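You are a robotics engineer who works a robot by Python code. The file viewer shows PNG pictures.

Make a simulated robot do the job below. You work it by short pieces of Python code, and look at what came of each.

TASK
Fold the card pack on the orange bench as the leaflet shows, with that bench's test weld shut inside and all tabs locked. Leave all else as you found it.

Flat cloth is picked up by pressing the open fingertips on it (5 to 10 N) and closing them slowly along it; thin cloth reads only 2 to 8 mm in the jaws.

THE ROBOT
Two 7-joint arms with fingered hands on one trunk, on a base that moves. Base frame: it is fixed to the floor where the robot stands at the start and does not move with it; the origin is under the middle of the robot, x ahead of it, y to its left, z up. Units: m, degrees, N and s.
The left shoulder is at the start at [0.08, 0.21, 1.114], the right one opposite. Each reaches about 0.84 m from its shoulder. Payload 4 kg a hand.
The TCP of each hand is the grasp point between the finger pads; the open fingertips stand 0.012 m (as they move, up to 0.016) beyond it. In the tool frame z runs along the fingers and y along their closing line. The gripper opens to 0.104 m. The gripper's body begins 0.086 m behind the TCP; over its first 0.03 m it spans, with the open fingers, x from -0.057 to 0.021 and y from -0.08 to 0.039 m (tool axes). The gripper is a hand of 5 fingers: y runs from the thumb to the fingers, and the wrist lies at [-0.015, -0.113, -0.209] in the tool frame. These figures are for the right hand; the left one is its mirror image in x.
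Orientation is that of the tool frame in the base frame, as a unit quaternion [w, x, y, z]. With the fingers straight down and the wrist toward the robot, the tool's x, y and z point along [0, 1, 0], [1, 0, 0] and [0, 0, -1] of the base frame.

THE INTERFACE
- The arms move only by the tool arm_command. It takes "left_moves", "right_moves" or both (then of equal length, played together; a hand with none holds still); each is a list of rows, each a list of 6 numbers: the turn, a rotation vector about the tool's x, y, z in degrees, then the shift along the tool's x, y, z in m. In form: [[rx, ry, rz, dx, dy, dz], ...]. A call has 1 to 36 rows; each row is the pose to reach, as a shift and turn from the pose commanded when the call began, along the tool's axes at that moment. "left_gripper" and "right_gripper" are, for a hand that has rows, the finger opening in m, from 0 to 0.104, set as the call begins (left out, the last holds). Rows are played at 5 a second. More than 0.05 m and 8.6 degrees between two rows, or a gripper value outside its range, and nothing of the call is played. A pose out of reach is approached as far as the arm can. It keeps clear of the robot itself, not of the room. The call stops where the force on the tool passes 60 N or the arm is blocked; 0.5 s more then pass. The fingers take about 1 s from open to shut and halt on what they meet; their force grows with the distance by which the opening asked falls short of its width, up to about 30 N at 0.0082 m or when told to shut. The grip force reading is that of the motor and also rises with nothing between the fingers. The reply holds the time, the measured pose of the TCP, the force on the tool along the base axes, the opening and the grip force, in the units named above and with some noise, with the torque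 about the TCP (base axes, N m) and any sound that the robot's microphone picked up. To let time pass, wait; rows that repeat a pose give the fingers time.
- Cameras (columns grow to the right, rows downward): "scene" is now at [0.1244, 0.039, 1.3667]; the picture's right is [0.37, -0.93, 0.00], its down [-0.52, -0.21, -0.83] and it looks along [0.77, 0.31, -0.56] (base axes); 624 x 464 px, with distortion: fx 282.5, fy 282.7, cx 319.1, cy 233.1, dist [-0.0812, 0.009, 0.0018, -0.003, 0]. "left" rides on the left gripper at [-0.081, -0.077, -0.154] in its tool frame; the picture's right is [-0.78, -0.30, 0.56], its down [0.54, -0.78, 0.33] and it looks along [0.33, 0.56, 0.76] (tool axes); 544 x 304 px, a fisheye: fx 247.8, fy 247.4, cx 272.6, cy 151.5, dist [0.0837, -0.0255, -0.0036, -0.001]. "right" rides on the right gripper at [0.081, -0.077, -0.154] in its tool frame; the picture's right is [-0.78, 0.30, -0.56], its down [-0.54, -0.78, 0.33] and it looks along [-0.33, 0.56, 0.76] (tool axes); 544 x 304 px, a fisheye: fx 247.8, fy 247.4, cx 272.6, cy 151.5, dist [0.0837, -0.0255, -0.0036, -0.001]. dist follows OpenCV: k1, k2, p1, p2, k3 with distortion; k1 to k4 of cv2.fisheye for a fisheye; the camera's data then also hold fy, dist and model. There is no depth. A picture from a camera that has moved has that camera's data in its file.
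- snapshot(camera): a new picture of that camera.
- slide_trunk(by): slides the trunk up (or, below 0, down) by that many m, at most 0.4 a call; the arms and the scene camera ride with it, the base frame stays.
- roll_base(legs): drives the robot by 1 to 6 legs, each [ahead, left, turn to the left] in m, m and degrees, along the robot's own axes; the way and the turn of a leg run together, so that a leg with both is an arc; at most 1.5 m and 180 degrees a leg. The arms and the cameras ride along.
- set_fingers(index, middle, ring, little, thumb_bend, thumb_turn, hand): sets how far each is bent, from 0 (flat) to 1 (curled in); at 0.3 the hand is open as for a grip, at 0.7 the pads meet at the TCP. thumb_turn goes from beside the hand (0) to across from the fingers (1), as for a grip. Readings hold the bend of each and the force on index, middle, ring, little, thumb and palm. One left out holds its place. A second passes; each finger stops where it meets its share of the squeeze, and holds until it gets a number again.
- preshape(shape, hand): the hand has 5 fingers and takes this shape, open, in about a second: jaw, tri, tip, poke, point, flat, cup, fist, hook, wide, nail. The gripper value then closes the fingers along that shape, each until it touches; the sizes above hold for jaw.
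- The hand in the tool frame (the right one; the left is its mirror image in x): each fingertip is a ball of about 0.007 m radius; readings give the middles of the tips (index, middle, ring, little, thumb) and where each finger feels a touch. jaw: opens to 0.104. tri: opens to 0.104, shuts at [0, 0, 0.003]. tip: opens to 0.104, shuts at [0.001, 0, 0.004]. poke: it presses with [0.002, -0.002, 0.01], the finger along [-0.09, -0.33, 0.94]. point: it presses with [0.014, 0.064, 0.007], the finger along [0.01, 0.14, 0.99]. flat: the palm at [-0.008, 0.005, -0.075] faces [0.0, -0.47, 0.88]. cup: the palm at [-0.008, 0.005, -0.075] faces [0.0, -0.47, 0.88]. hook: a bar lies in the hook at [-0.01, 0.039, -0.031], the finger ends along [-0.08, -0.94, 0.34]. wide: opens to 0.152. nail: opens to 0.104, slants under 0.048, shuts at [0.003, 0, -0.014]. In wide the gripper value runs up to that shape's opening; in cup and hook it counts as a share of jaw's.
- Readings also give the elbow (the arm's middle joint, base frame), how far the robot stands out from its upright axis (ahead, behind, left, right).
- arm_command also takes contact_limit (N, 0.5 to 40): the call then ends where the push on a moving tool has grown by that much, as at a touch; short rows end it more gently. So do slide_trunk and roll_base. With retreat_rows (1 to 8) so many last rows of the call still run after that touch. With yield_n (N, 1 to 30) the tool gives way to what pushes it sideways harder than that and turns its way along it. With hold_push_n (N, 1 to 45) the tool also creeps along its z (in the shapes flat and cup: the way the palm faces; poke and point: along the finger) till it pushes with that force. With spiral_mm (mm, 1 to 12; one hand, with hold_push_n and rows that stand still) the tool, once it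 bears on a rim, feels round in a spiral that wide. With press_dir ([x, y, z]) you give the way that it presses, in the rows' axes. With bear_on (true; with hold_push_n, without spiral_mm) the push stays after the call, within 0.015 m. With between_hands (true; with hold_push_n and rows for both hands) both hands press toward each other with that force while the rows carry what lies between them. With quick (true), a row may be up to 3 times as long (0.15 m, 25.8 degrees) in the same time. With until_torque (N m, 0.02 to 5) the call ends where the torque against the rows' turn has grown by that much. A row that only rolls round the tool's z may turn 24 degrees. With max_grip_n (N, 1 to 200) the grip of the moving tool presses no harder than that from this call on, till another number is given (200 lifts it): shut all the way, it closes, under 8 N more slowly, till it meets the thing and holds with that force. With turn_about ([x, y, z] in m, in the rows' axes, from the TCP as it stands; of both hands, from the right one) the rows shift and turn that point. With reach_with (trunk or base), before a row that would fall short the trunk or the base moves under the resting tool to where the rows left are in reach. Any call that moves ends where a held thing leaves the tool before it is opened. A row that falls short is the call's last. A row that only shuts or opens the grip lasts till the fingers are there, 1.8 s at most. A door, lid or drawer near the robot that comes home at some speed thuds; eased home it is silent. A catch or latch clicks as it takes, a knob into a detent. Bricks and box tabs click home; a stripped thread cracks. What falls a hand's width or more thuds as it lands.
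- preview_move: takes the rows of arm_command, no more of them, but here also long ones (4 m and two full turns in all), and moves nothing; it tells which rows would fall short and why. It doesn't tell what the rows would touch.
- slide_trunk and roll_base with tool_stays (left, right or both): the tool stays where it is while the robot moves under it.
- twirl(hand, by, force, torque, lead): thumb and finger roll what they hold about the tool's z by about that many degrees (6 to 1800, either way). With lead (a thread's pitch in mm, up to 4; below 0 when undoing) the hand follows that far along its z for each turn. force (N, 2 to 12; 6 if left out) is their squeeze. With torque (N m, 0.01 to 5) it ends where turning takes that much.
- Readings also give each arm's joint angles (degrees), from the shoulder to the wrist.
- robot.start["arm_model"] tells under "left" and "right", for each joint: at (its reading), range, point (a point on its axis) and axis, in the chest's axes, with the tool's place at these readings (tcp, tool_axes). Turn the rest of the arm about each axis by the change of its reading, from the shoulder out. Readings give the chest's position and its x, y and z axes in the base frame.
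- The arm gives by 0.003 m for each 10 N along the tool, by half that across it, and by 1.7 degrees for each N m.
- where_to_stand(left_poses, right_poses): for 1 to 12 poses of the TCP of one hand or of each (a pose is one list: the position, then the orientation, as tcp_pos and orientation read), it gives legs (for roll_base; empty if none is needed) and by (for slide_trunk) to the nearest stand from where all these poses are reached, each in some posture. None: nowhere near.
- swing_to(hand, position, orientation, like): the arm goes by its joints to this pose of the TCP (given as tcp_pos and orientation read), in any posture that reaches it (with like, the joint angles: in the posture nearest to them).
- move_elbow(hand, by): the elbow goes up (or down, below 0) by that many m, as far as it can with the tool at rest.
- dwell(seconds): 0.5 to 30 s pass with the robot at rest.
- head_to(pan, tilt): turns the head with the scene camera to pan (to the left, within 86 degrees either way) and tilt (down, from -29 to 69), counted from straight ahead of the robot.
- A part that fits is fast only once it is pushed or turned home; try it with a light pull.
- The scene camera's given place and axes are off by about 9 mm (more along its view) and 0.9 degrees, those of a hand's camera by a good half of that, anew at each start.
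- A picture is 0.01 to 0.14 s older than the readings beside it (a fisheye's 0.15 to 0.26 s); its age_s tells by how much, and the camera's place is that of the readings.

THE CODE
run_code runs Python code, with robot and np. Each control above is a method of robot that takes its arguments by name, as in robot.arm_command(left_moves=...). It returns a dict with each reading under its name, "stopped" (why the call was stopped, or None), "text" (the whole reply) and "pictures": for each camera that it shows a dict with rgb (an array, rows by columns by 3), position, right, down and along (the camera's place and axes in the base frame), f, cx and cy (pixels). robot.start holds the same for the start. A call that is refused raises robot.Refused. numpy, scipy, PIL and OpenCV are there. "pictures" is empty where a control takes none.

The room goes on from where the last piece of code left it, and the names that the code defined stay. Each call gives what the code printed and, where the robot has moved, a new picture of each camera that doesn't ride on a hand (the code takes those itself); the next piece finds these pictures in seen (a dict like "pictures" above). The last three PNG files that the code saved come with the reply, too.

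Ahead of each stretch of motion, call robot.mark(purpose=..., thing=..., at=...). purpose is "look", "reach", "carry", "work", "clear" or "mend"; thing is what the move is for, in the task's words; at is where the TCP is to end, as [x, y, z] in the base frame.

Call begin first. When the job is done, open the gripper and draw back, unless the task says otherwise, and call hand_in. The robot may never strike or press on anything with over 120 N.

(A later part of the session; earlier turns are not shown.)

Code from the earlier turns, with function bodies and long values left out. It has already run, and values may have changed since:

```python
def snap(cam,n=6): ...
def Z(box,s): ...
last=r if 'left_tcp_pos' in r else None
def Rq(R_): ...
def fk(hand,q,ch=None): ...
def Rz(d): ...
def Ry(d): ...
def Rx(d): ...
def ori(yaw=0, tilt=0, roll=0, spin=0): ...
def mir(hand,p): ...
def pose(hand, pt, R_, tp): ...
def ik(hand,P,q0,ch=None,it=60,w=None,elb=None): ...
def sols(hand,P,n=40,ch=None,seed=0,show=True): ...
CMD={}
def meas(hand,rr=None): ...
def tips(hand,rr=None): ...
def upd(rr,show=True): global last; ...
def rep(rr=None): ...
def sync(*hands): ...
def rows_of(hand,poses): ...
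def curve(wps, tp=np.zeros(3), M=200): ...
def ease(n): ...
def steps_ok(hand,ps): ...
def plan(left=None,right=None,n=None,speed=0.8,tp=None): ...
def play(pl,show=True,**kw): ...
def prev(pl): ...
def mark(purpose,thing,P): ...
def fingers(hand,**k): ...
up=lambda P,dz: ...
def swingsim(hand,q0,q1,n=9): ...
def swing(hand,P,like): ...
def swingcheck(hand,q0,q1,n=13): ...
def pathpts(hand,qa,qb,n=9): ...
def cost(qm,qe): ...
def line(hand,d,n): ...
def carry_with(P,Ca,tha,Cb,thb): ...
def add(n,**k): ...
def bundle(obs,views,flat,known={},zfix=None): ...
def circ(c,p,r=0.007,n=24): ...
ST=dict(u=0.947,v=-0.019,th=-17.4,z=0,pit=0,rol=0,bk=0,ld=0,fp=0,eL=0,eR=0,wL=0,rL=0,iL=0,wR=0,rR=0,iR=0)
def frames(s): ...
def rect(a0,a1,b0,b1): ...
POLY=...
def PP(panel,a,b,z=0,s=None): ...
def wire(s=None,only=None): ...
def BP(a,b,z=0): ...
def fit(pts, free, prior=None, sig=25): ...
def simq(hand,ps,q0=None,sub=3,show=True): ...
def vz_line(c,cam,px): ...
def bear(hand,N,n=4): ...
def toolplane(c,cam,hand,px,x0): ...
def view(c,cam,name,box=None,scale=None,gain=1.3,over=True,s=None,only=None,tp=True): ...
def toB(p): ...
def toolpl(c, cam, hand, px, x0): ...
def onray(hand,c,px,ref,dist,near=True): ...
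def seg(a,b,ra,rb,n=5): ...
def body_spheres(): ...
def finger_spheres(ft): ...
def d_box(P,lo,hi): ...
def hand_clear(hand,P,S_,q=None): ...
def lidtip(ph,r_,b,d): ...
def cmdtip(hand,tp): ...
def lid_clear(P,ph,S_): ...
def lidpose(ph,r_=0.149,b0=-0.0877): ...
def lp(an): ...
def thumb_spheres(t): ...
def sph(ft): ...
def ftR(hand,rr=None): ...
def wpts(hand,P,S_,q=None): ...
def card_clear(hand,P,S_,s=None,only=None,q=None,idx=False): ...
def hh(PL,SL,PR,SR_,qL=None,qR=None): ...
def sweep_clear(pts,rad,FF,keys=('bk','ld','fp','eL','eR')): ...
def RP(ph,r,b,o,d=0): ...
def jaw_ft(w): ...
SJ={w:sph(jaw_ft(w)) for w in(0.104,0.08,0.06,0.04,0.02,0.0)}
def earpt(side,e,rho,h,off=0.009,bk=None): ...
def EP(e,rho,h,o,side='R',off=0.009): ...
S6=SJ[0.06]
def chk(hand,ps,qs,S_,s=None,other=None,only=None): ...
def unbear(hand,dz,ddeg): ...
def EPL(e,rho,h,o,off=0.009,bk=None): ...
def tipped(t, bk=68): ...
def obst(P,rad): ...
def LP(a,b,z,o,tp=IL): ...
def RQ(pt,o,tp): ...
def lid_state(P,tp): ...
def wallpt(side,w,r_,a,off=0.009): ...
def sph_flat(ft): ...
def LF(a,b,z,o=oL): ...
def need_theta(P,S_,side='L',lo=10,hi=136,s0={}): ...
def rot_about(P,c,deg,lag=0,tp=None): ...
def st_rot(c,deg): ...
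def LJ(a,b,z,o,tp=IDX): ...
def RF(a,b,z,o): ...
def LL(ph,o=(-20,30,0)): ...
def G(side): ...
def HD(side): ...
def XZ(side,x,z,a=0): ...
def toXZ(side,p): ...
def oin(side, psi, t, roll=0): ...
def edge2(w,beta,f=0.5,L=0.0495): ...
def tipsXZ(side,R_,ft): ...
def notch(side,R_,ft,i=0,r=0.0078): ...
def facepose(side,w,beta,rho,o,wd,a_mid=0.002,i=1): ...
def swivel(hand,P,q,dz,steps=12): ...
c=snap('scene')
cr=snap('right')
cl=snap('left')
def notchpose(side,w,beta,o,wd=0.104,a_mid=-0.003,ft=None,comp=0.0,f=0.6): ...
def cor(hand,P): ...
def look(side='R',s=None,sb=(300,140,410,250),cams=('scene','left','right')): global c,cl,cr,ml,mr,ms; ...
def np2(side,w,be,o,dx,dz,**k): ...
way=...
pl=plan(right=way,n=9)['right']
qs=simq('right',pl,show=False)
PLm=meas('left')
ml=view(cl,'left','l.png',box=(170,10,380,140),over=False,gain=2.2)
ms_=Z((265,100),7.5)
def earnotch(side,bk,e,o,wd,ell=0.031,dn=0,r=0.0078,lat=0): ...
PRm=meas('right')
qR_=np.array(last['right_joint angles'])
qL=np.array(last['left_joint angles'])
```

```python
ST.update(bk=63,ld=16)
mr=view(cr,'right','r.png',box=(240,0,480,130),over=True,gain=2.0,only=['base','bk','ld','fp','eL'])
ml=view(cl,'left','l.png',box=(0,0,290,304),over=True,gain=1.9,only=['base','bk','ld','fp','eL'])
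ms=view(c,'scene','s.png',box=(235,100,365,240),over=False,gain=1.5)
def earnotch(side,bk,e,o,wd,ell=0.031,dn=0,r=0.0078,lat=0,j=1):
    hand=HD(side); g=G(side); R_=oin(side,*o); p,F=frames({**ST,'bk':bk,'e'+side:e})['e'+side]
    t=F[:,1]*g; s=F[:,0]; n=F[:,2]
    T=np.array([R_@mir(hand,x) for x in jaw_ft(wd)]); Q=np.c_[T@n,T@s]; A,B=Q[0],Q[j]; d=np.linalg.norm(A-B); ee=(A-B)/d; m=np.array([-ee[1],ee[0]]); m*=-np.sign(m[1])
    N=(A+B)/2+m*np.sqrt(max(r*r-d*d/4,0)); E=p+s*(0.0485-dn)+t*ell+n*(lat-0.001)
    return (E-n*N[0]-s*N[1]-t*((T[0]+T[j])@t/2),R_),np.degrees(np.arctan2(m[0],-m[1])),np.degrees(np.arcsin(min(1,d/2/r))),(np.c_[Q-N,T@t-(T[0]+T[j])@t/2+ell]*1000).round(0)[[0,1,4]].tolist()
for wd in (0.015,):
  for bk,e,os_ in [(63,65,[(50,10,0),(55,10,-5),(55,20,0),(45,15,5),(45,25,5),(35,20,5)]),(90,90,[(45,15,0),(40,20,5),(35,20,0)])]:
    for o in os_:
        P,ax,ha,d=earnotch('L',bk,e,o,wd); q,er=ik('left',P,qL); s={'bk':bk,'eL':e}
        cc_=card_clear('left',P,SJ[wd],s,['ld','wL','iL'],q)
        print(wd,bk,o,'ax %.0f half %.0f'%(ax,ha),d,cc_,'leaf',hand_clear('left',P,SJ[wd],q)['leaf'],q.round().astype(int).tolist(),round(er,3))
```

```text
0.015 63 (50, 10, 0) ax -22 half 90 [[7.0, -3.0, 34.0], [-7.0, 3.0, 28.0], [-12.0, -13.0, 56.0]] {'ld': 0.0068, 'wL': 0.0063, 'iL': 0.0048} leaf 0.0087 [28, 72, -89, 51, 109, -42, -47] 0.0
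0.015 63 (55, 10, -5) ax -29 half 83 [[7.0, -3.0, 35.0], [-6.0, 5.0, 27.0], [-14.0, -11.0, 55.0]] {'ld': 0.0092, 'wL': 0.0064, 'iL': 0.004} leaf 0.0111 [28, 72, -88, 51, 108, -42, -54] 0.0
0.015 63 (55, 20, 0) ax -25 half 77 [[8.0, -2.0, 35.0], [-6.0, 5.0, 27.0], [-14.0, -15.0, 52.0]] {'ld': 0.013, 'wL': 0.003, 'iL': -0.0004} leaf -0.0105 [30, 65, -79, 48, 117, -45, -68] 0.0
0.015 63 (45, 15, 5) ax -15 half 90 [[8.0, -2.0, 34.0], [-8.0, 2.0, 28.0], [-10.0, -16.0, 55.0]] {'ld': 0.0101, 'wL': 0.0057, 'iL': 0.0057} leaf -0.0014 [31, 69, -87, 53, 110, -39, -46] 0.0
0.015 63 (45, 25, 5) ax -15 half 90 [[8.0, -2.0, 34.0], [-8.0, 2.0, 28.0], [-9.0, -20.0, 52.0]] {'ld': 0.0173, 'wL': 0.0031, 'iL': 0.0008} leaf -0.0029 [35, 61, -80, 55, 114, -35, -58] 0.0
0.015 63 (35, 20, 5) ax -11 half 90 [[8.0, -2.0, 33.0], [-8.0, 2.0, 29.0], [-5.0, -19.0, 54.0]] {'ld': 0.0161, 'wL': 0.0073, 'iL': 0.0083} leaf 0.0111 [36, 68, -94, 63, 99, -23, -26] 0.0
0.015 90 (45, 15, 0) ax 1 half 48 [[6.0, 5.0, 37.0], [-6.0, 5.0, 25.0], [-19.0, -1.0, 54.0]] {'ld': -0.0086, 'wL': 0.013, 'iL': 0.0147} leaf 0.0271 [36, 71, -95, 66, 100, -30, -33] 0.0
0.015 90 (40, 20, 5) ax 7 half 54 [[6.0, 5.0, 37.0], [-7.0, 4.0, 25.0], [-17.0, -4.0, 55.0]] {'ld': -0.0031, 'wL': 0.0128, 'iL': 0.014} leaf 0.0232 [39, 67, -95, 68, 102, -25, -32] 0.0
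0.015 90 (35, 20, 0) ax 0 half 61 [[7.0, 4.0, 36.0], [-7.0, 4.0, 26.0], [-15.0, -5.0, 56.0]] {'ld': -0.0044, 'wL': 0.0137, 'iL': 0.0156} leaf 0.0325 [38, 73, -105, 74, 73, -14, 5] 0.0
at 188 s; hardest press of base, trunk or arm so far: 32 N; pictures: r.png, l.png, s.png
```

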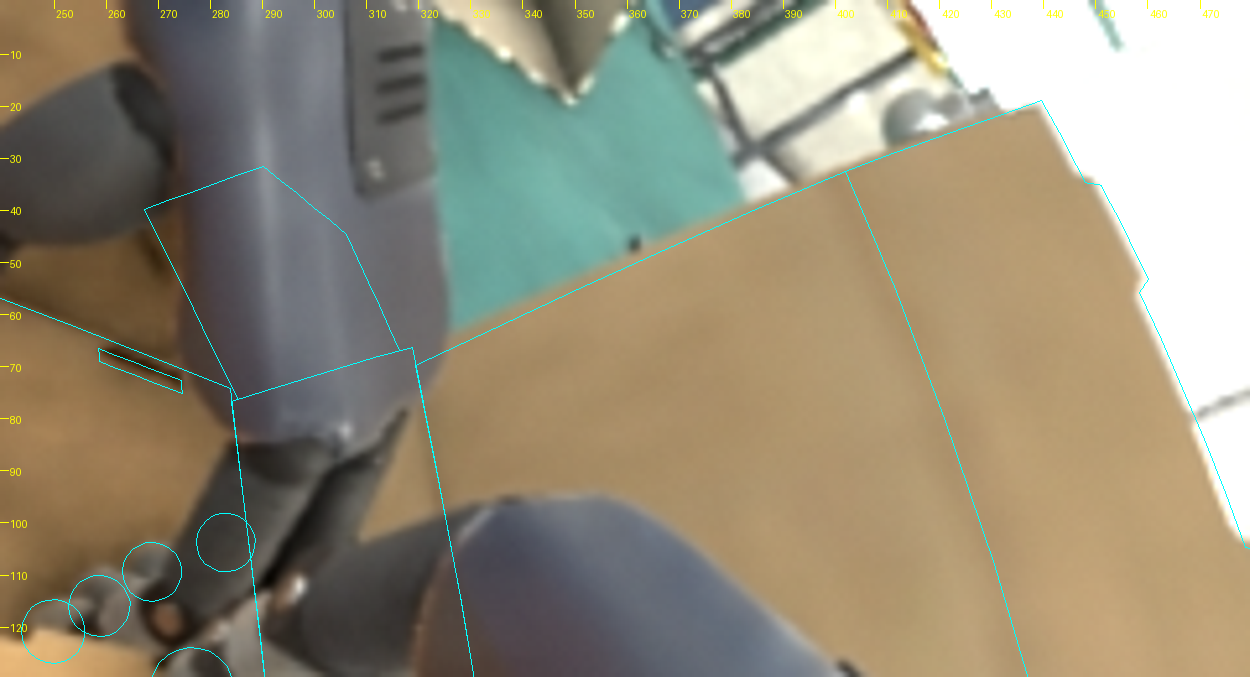

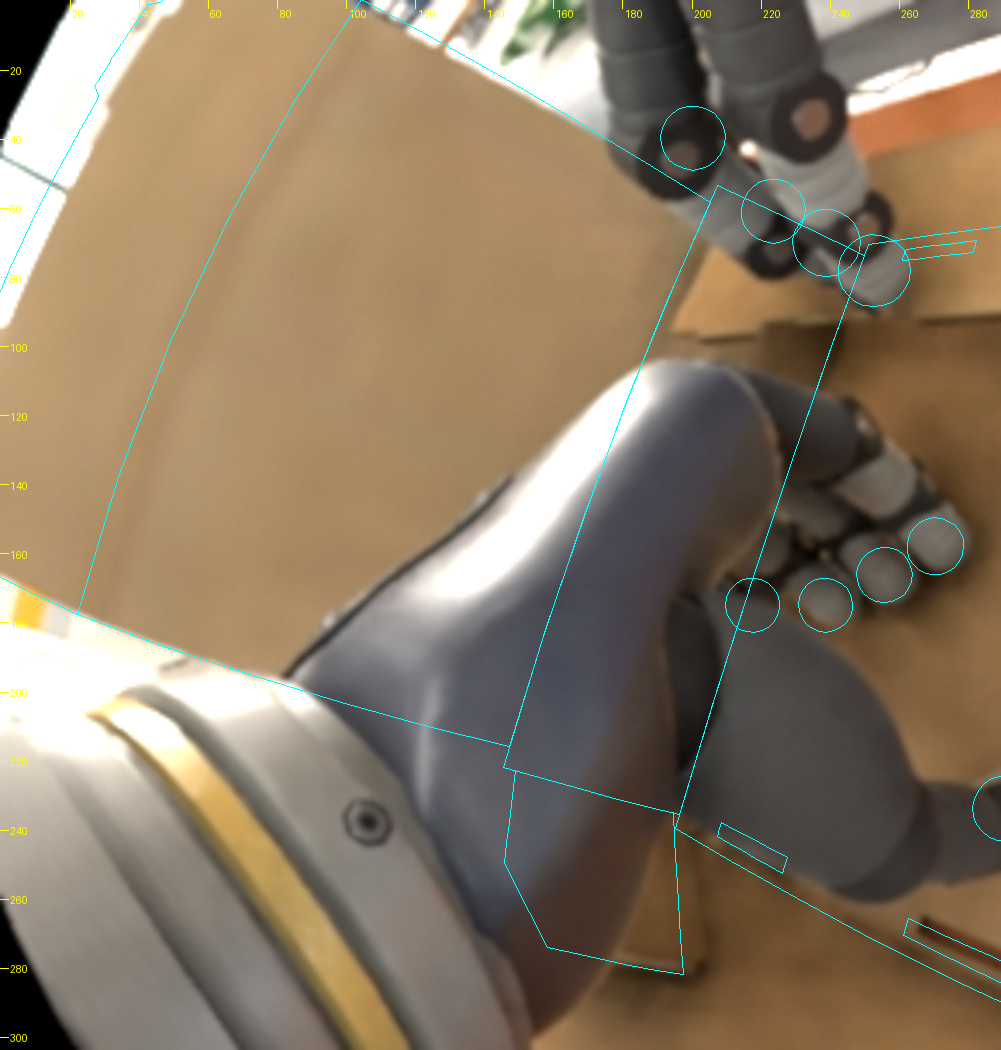

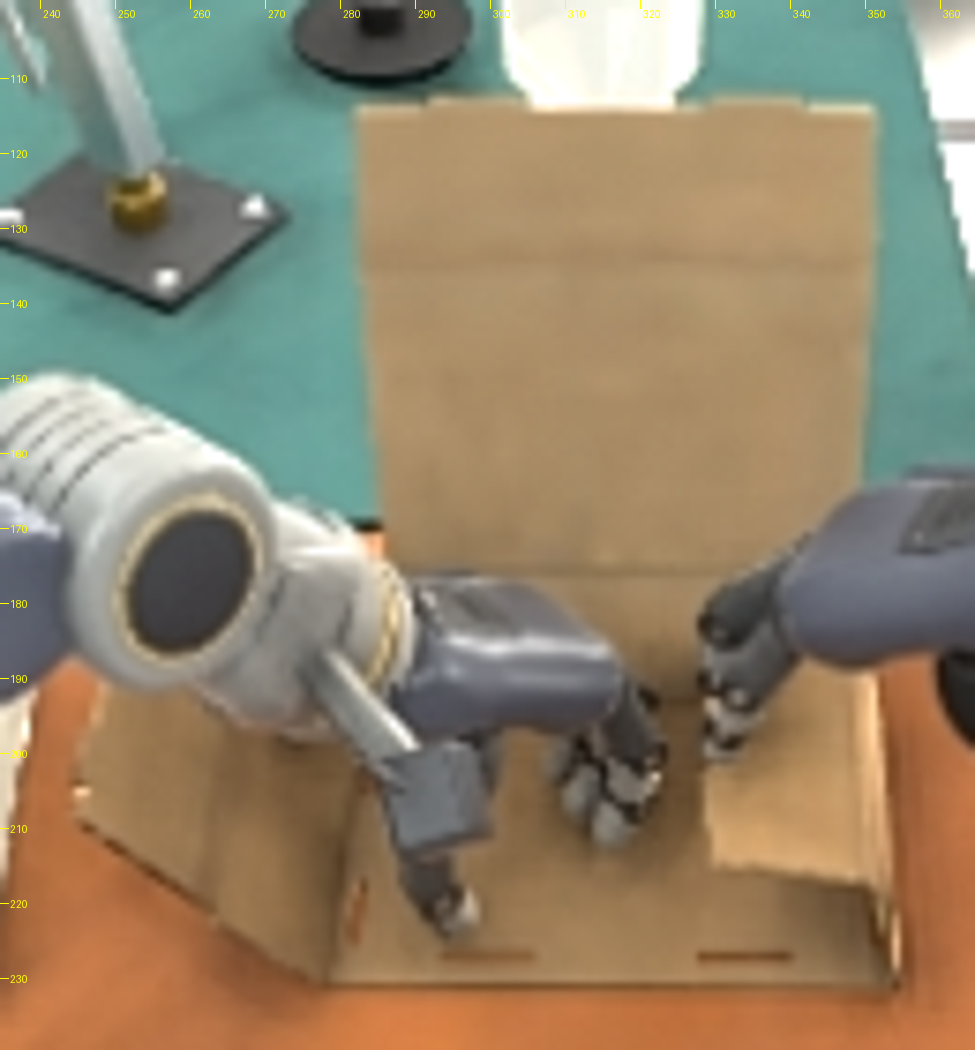

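```python
ST.update(bk=63.5,ld=16,eL=68,u=0.9562,v=-0.0078,th=-3.8)
OE=(37,19,3); wd=0.015
for bk,e in[(63.5,68),(68,78),(76,86),(84,90),(90,91)]:
    P,ax,ha,d=earnotch('L',bk,e,OE,wd,ell=0.030); print(bk,e,'ax %.0f half %.0f'%(ax,ha),d,card_clear('left',P,SJ[wd],{'bk':bk,'eL':e},['ld','wL','iL']))
Pe0=earnotch('L',63.5,68,OE,wd,ell=0.030,dn=-0.016,lat=-0.006)[0]
PLm=meas('left'); CMDsave=CMD['left']; unbear('left',0.009,2.0)
Pmid=pose('left',BP(0.022,0.062,0.088),oin('L',44,10,1),jaw_ft(0.03)[0])
way=[up(PLm,0.022),Pmid,Pe0]
pe=plan(left=way,speed=0.6)['left']; qs=simq('left',pe,show=False)
for i,(P,q) in enumerate(zip(pe,qs)):
    S_=SJ[0.06] if i<1 else SJ[0.04] if i<2 else SJ[0.015]
    cc_=card_clear('left',P,S_,None,['base','bk','ld','eL','wL','iL'],q)
    print(toB(P[0]).round(3),cc_,hand_clear('left',P,S_,q)['leaf'],hh(P,S_,PRm,SJ[0.104],q,qR_),q.round().astype(int).tolist())
prev({'left':pe})
```

```text
63.5 68 ax -14 half 90 [[8.0, -2.0, 32.0], [-8.0, 2.0, 28.0], [-7.0, -19.0, 53.0]] {'ld': 0.0128, 'wL': 0.0079, 'iL': 0.009}
68 78 ax -11 half 80 [[8.0, -0.0, 34.0], [-7.0, 3.0, 26.0], [-10.0, -16.0, 53.0]] {'ld': 0.0079, 'wL': 0.0127, 'iL': 0.0142}
76 86 ax -7 half 64 [[7.0, 3.0, 35.0], [-7.0, 4.0, 25.0], [-13.0, -11.0, 53.0]] {'ld': 0.001, 'wL': 0.0161, 'iL': 0.0181}
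84 90 ax -0 half 58 [[7.0, 4.0, 35.0], [-7.0, 4.0, 25.0], [-15.0, -7.0, 54.0]] {'ld': -0.0036, 'wL': 0.016, 'iL': 0.0166}
90 91 ax 4 half 57 [[6.0, 5.0, 35.0], [-7.0, 4.0, 25.0], [-16.0, -4.0, 55.0]] {'ld': -0.0043, 'wL': 0.0142, 'iL': 0.0149}
[-0.021  0.032  0.02 ] {'base': 0.0078, 'bk': 0.0367, 'ld': 0.0443, 'eL': 0.0622, 'wL': 0.0338, 'iL': 0.0677} 0.0842 0.0195 [21, 77, -104, 65, 91, -37, -11]
[-0.019  0.035  0.047] {'base': 0.0356, 'bk': 0.0532, 'ld': 0.0514, 'eL': 0.0627, 'wL': 0.0527, 'iL': 0.0717} 0.0852 0.0238 [24, 79, -103, 70, 90, -36, -8]
[-0.008  0.055  0.073] {'base': 0.0611, 'bk': 0.063, 'ld': 0.0518, 'eL': 0.0394, 'wL': 0.0629, 'iL': 0.0687} 0.0754 0.0469 [29, 80, -101, 72, 91, -35, -9]
[0.007 0.079 0.088] {'base': 0.0747, 'bk': 0.0609, 'ld': 0.0422, 'eL': 0.028, 'wL': 0.0556, 'iL': 0.0555} 0.059 0.0765 [33, 80, -98, 72, 93, -33, -13]
[0.025 0.096 0.086] {'base': 0.0726, 'bk': 0.0496, 'ld': 0.0296, 'eL': 0.0183, 'wL': 0.043, 'iL': 0.0414} 0.0413 0.1013 [35, 77, -97, 70, 95, -30, -17]
[0.048 0.112 0.077] {'base': 0.065, 'bk': 0.034, 'ld': 0.0154, 'eL': -0.0068, 'wL': 0.026, 'iL': 0.0229} 0.0217 0.1278 [35, 72, -94, 65, 97, -27, -23]
[0.06  0.119 0.068] {'base': 0.059, 'bk': 0.0264, 'ld': 0.0141, 'eL': 0.0017, 'wL': 0.0153, 'iL': 0.0123} 0.0115 0.1405 [35, 70, -92, 62, 99, -26, -28]
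every row is in reach
left fingertips at the last pose, as now bent (base frame): [[0.951, 0.436, 0.879], [0.958, 0.451, 0.879], [0.964, 0.467, 0.881], [0.968, 0.481, 0.892], [0.894, 0.463, 0.856]]
at 188 s; hardest press of base, trunk or arm so far: 32 N; pictures: scene
```

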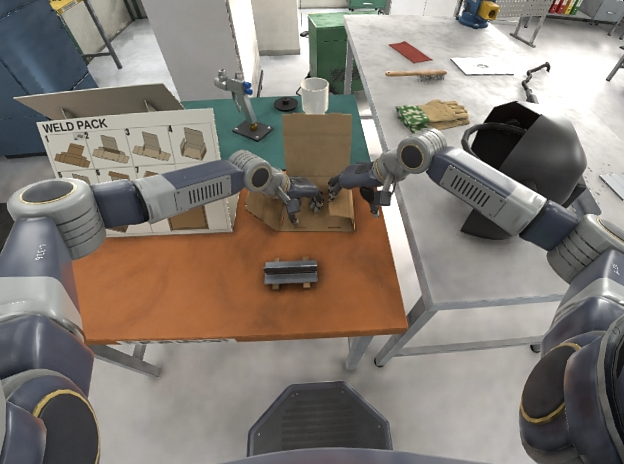

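```python
OE=(34,19,0)
for bk,e in[(63.5,68),(68,78),(76,86),(90,91)]:
    P,ax,ha,d=earnotch('L',bk,e,OE,wd,ell=0.030); print(bk,e,'ax %.0f half %.0f'%(ax,ha),d,card_clear('left',P,SJ[wd],{'bk':bk,'eL':e},['ld','wL','iL']))
Pe0=earnotch('L',63.5,68,OE,wd,ell=0.030,dn=-0.016,lat=-0.008)[0]
Pmid=pose('left',BP(0.024,0.098,0.094),oin('L',39,14,0),jaw_ft(0.03)[0])
way=[up(PLm,0.025),Pmid,Pe0]
pe=plan(left=way,speed=0.55)['left']; qs=simq('left',pe,show=False); ok=True
for i,(P,q) in enumerate(zip(pe,qs)):
    S_=SJ[0.06] if i<1 else SJ[0.04] if i<2 else SJ[0.015]
    cc_=card_clear('left',P,S_,None,['base','bk','ld','eL','wL','iL'],q); lf=hand_clear('left',P,S_,q)['leaf']; ok&=min(cc_.values())>0.0005 and lf>0.018
    print(toB(P[0]).round(3),cc_,lf,hh(P,S_,PRm,SJ[0.104],q,qR_),q.round().astype(int).tolist())
if ok:
    mark('reach','left ear of the card pack',pe[-1])
    rr=play({'left':pe},left_gripper=0.015)
    c=snap('scene'); cl=snap('left'); cr=snap('right')
    ms=view(c,'scene','s.png',box=(235,130,385,245),over=True)
    ml=view(cl,'left','l.png',box=(130,20,430,260),over=True,gain=1.7)
    mr=view(cr,'right','r.png',box=(150,0,420,220),over=True,gain=1.6)
```

```text
63.5 68 ax -15 half 90 [[8.0, -2.0, 32.0], [-8.0, 2.0, 28.0], [-6.0, -19.0, 53.0]] {'ld': 0.0132, 'wL': 0.0085, 'iL': 0.0103}
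68 78 ax -13 half 90 [[8.0, -2.0, 33.0], [-8.0, 2.0, 27.0], [-10.0, -17.0, 53.0]] {'ld': 0.0088, 'wL': 0.0123, 'iL': 0.0148}
76 86 ax -9 half 69 [[8.0, 2.0, 34.0], [-7.0, 4.0, 26.0], [-12.0, -12.0, 54.0]] {'ld': 0.0016, 'wL': 0.0163, 'iL': 0.018}
90 91 ax 1 half 61 [[7.0, 4.0, 35.0], [-7.0, 4.0, 25.0], [-15.0, -5.0, 55.0]] {'ld': -0.0052, 'wL': 0.0147, 'iL': 0.0159}
[-0.021  0.032  0.018] {'base': 0.0054, 'bk': 0.0356, 'ld': 0.0437, 'eL': 0.061, 'wL': 0.0329, 'iL': 0.0679} 0.0829 0.0196 [21, 77, -104, 65, 91, -37, -11]
[-0.021  0.032  0.04 ] {'base': 0.0288, 'bk': 0.0511, 'ld': 0.051, 'eL': 0.0654, 'wL': 0.0504, 'iL': 0.0733} 0.0835 0.0199 [23, 79, -103, 69, 90, -37, -9]
[-0.018  0.048  0.059] {'base': 0.0471, 'bk': 0.0644, 'ld': 0.058, 'eL': 0.0454, 'wL': 0.0583, 'iL': 0.0695} 0.0786 0.0396 [27, 81, -103, 73, 88, -34, -5]
[-0.011  0.076  0.076] {'base': 0.063, 'bk': 0.0687, 'ld': 0.0575, 'eL': 0.023, 'wL': 0.0492, 'iL': 0.0512} 0.0687 0.0681 [33, 81, -102, 76, 88, -32, -6]
[-0.002  0.104  0.088] {'base': 0.0757, 'bk': 0.0721, 'ld': 0.0563, 'eL': 0.0153, 'wL': 0.0406, 'iL': 0.0365} 0.0425 0.0993 [38, 80, -101, 78, 89, -30, -8]
[0.01  0.117 0.093] {'base': 0.0826, 'bk': 0.0723, 'ld': 0.0533, 'eL': 0.016, 'wL': 0.0404, 'iL': 0.0295} 0.0377 0.1174 [40, 79, -100, 77, 89, -27, -8]
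[0.028 0.118 0.087] {'base': 0.0771, 'bk': 0.0566, 'ld': 0.0372, 'eL': 0.0121, 'wL': 0.0344, 'iL': 0.0252} 0.0239 0.1245 [39, 78, -100, 74, 87, -24, -8]
[0.048 0.119 0.076] {'base': 0.0665, 'bk': 0.0382, 'ld': 0.0212, 'eL': -0.0002, 'wL': 0.0229, 'iL': 0.0171} 0.018 0.1339 [37, 75, -100, 69, 88, -21, -10]
[0.06  0.12  0.068] {'base': 0.059, 'bk': 0.0258, 'ld': 0.0154, 'eL': 0.0018, 'wL': 0.0146, 'iL': 0.0113} 0.0173 0.1408 [35, 73, -99, 66, 89, -20, -12]
at 188 s; hardest press of base, trunk or arm so far: 32 N; pictures: none, as the robot has not moved
```

```python
mark('reach','left ear of the card pack',pe[-1])
rr=play({'left':pe},left_gripper=0.015)
c=snap('scene'); cl=snap('left'); cr=snap('right')
ms=view(c,'scene','s.png',box=(235,130,385,245),over=True)
ml=view(cl,'left','l.png',box=(130,20,430,260),over=True,gain=1.7)
mr=view(cr,'right','r.png',box=(150,0,420,220),over=True,gain=1.6)
print(last['left_fingertips'])
```

```text
t 188.7 stopped: stopped in row 3 (left hand): the held thing left the tool; the commanded pose is now the measured one
  > right_touch: [-, [-0.0054, 0.0628, 0.0127], -, -, -]
  > left joints allow a turn about the tool's z of: [60.0, 0.0]
  > hardest press of base, trunk or arm so far: 32 N
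  > stops so far: 1
  > stopped in row 3 (left hand): the held thing left the tool; the commanded pose is now the measured one
left [0.9352 0.0288 0.819 ] err [-89.1 -79.3 -51.2] 25.2deg F [0.2 0.2 0.1] ff [0.0, 0.0, 0.1, 0.0, 0.0, 0.0] q [23, 76, -103, 68, 88, -36, -9] elb [0.7  0.36 1.12]
right [ 0.9136 -0.0931  0.8752] err [4.8 4.  8.3] 3.7deg F [-0.7 -1.   1.9] ff [0.0, 2.5, 0.0, 0.1, 0.0, 0.1] q [43, 68, -86, 84, 76, -55, -22] elb [ 0.63 -0.4   1.07]
[[-0.006, 0.0108, 0.0019], [0.0114, 0.0086, 0.0003], [0.0274, 0.0155, -0.0002], [0.0427, 0.018, -0.0121], [-0.0018, 0.0039, -0.0049]]
at 189 s; hardest press of base, trunk or arm so far: 32 N; pictures: scene, s.png, l.png, r.png
```

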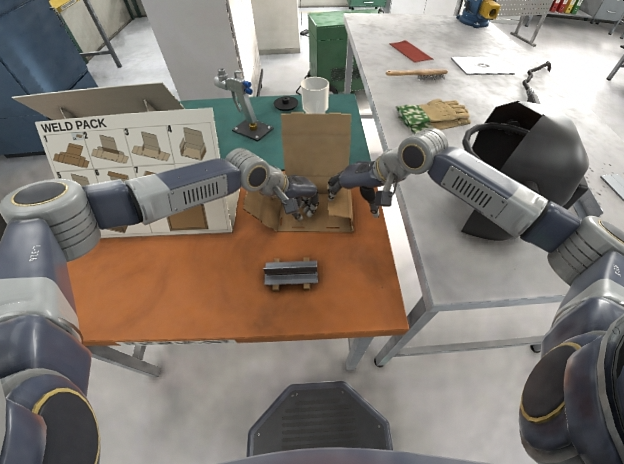

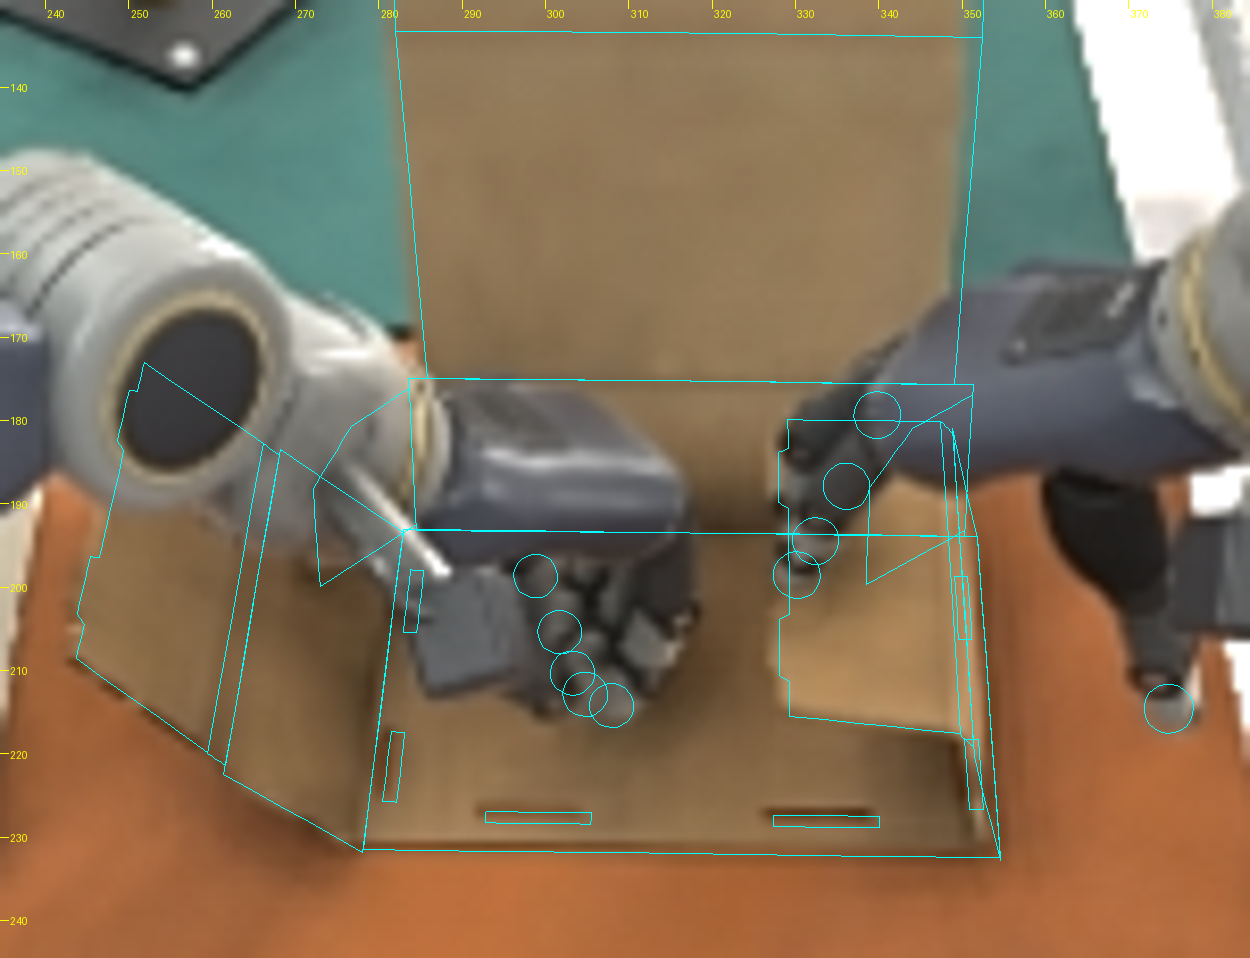

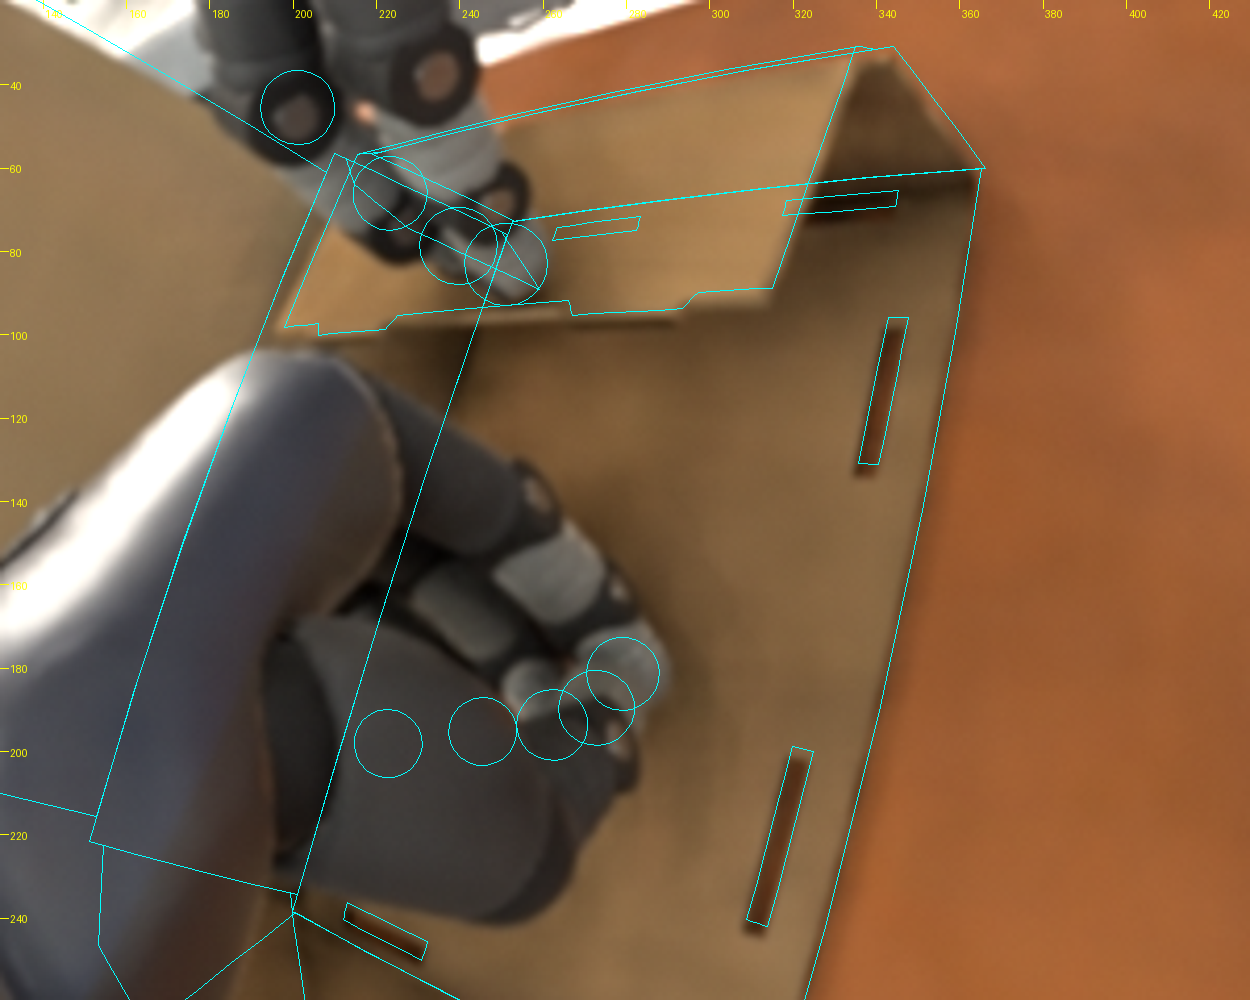

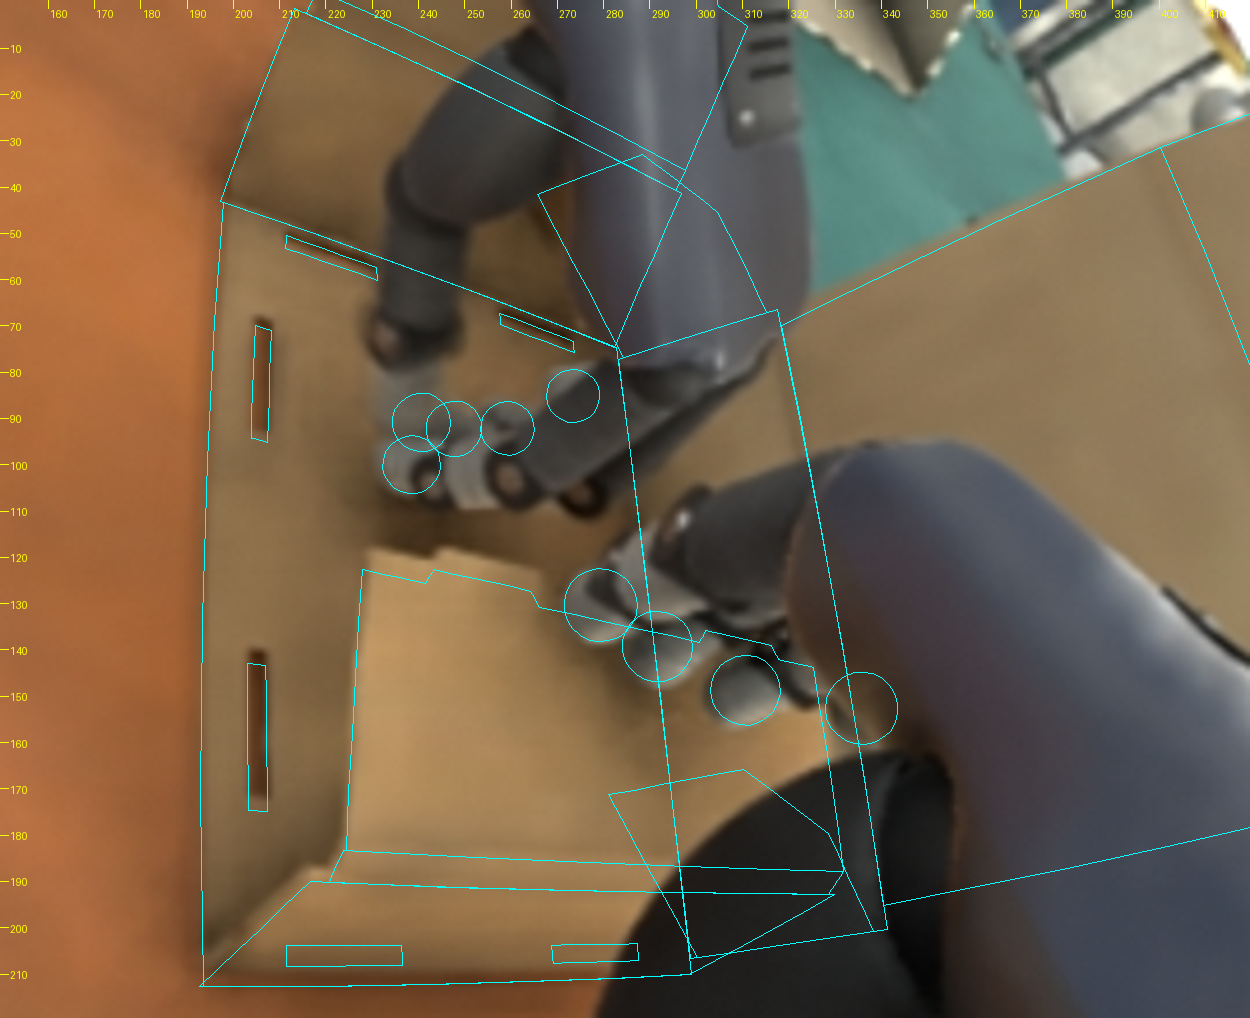

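```python
sync('left','right')
fit([(cl,'left',ml(877,402),'base',-0.0545,-0.045),(cl,'left',ml(778,845),'base',-0.0545,0.045),(cr,'right',mr(262,382),'base',-0.0545,0.045),(cr,'right',mr(257,730),'base',-0.0545,-0.045),
     (c,'scene',ms(533,812),'base',-0.0545,0.045),(c,'scene',ms(818,813),'base',-0.0545,-0.045),(cl,'left',ml(770,303),'iR',-0.0645,-0.0495),(cl,'left',ml(275,335),'iR',0.064,-0.0495),(cr,'right',mr(368,547),'iR',-0.0645,-0.0495),(cl,'left',ml(886,62),'wR',-0.0685,-0.0535)],['u','v','th','wR','rR','iR'])
Pe0=earnotch('L',63.5,68,OE,wd,ell=0.030,dn=-0.016,lat=-0.009)[0]
Pmid=pose('left',BP(0.024,0.098,0.094),oin('L',39,14,0),jaw_ft(0.03)[0])
Pm0=pose('left',BP(-0.004,0.04,0.062),oin('L',46,5,0),jaw_ft(0.015)[0])
pe=plan(left=[Pm0,Pmid,Pe0],speed=0.55)['left']; qs=simq('left',pe,show=False); PRm=meas('right')
for i,(P,q) in enumerate(zip(pe,qs)):
    S_=SJ[0.015]; cc_=card_clear('left',P,S_,None,['base','bk','ld','eL','wL','iL','iR'],q); lf=hand_clear('left',P,S_,q)['leaf']
    print(toB(P[0]).round(3),cc_,lf,hh(P,S_,PRm,SJ[0.104],q,qR_),q.round().astype(int).tolist())
mark('reach','left ear of the card pack',pe[-1])
rr=play({'left':pe})
c=snap('scene'); cl=snap('left'); cr=snap('right')
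ms=view(c,'scene','s.png',box=(235,130,385,245),over=True)
ml=view(cl,'left','l.png',box=(130,20,430,260),over=True,gain=1.7)
mr=view(cr,'right','r.png',box=(150,0,420,220),over=True,gain=1.6)
print(last['left_fingertips'])
```

```text
{'u': 0.9576, 'v': -0.0061, 'th': -4.0, 'wR': 105.2, 'rR': 25.7, 'iR': 43.4} res [-0.1 -1.2 -1.7 -0.2  1.  -1.   1.1 -0.3 -0.1  0.2  0.3  0.6  1.5 -0.6 -2.8  0.3 -2.8 -0.  -0.1  0. ]
[-0.021  0.037  0.032] {'base': 0.021, 'bk': 0.0538, 'ld': 0.0541, 'eL': 0.0536, 'wL': 0.0498, 'iL': 0.0735, 'iR': 0.0244} 0.077 0.0251 [24, 77, -103, 70, 88, -36, -8]
[-0.014  0.048  0.056] {'base': 0.0444, 'bk': 0.0594, 'ld': 0.0533, 'eL': 0.0437, 'wL': 0.0566, 'iL': 0.0687, 'iR': 0.0436} 0.0724 0.0398 [27, 79, -102, 73, 87, -35, -7]
[-0.007  0.065  0.072] {'base': 0.0598, 'bk': 0.0625, 'ld': 0.0517, 'eL': 0.0292, 'wL': 0.0551, 'iL': 0.0597, 'iR': 0.0678} 0.0637 0.0573 [31, 80, -101, 75, 87, -33, -6]
[-0.001  0.095  0.086] {'base': 0.0727, 'bk': 0.068, 'ld': 0.053, 'eL': 0.0157, 'wL': 0.0431, 'iL': 0.0415, 'iR': 0.1024} 0.0446 0.0904 [37, 80, -100, 78, 87, -31, -7]
[0.008 0.116 0.093] {'base': 0.0824, 'bk': 0.0728, 'ld': 0.0544, 'eL': 0.0165, 'wL': 0.0405, 'iL': 0.0299, 'iR': 0.1255} 0.0371 0.1154 [41, 79, -99, 78, 87, -28, -9]
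[0.026 0.118 0.088] {'base': 0.0781, 'bk': 0.0585, 'ld': 0.0391, 'eL': 0.012, 'wL': 0.0352, 'iL': 0.0255, 'iR': 0.1274} 0.024 0.1234 [40, 77, -99, 75, 86, -25, -7]
[0.047 0.12  0.077] {'base': 0.0674, 'bk': 0.0395, 'ld': 0.0223, 'eL': 0.0007, 'wL': 0.0233, 'iL': 0.0169, 'iR': 0.1271} 0.0156 0.1333 [37, 75, -98, 70, 86, -22, -10]
[0.061 0.121 0.068] {'base': 0.0592, 'bk': 0.0259, 'ld': 0.0161, 'eL': 0.0028, 'wL': 0.0141, 'iL': 0.0105, 'iR': 0.1273} 0.0149 0.1409 [36, 73, -97, 66, 87, -21, -13]
t 192.1 stopped: None
  > right_touch: [-, [-0.0066, 0.0622, 0.0104], -, -, -]
  > left joints allow a turn about the tool's z of: [0.0, 0.0]
  > hardest press of base, trunk or arm so far: 32 N
  > stops so far: 1
left [1.0251 0.1085 0.8716] err [-1.3 -1.9  1.5] 0.4deg F [ 0.8 -0.3  0.2] ff [0.0, 0.0, 0.0, 0.0, 0.1, 0.1] q [36, 73, -98, 67, 86, -21, -11] elb [0.66 0.41 1.1 ]
right [ 0.9133 -0.0947  0.8752] err [-0.3 -1.6  0. ] 0.6deg F [0.7 0.2 2.1] ff [0.0, 2.0, 0.1, 0.0, 0.1, 0.0] q [43, 68, -86, 84, 76, -55, -22] elb [ 0.63 -0.4   1.07]
[[-0.0057, 0.0145, 0.0038], [0.0117, 0.0145, 0.0039], [0.0274, 0.0155, -0.0002], [0.0434, 0.0169, -0.0115], [0.0004, -0.0153, 0.0034]]
at 193 s; hardest press of base, trunk or arm so far: 32 N; pictures: scene, s.png, l.png, r.png
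```

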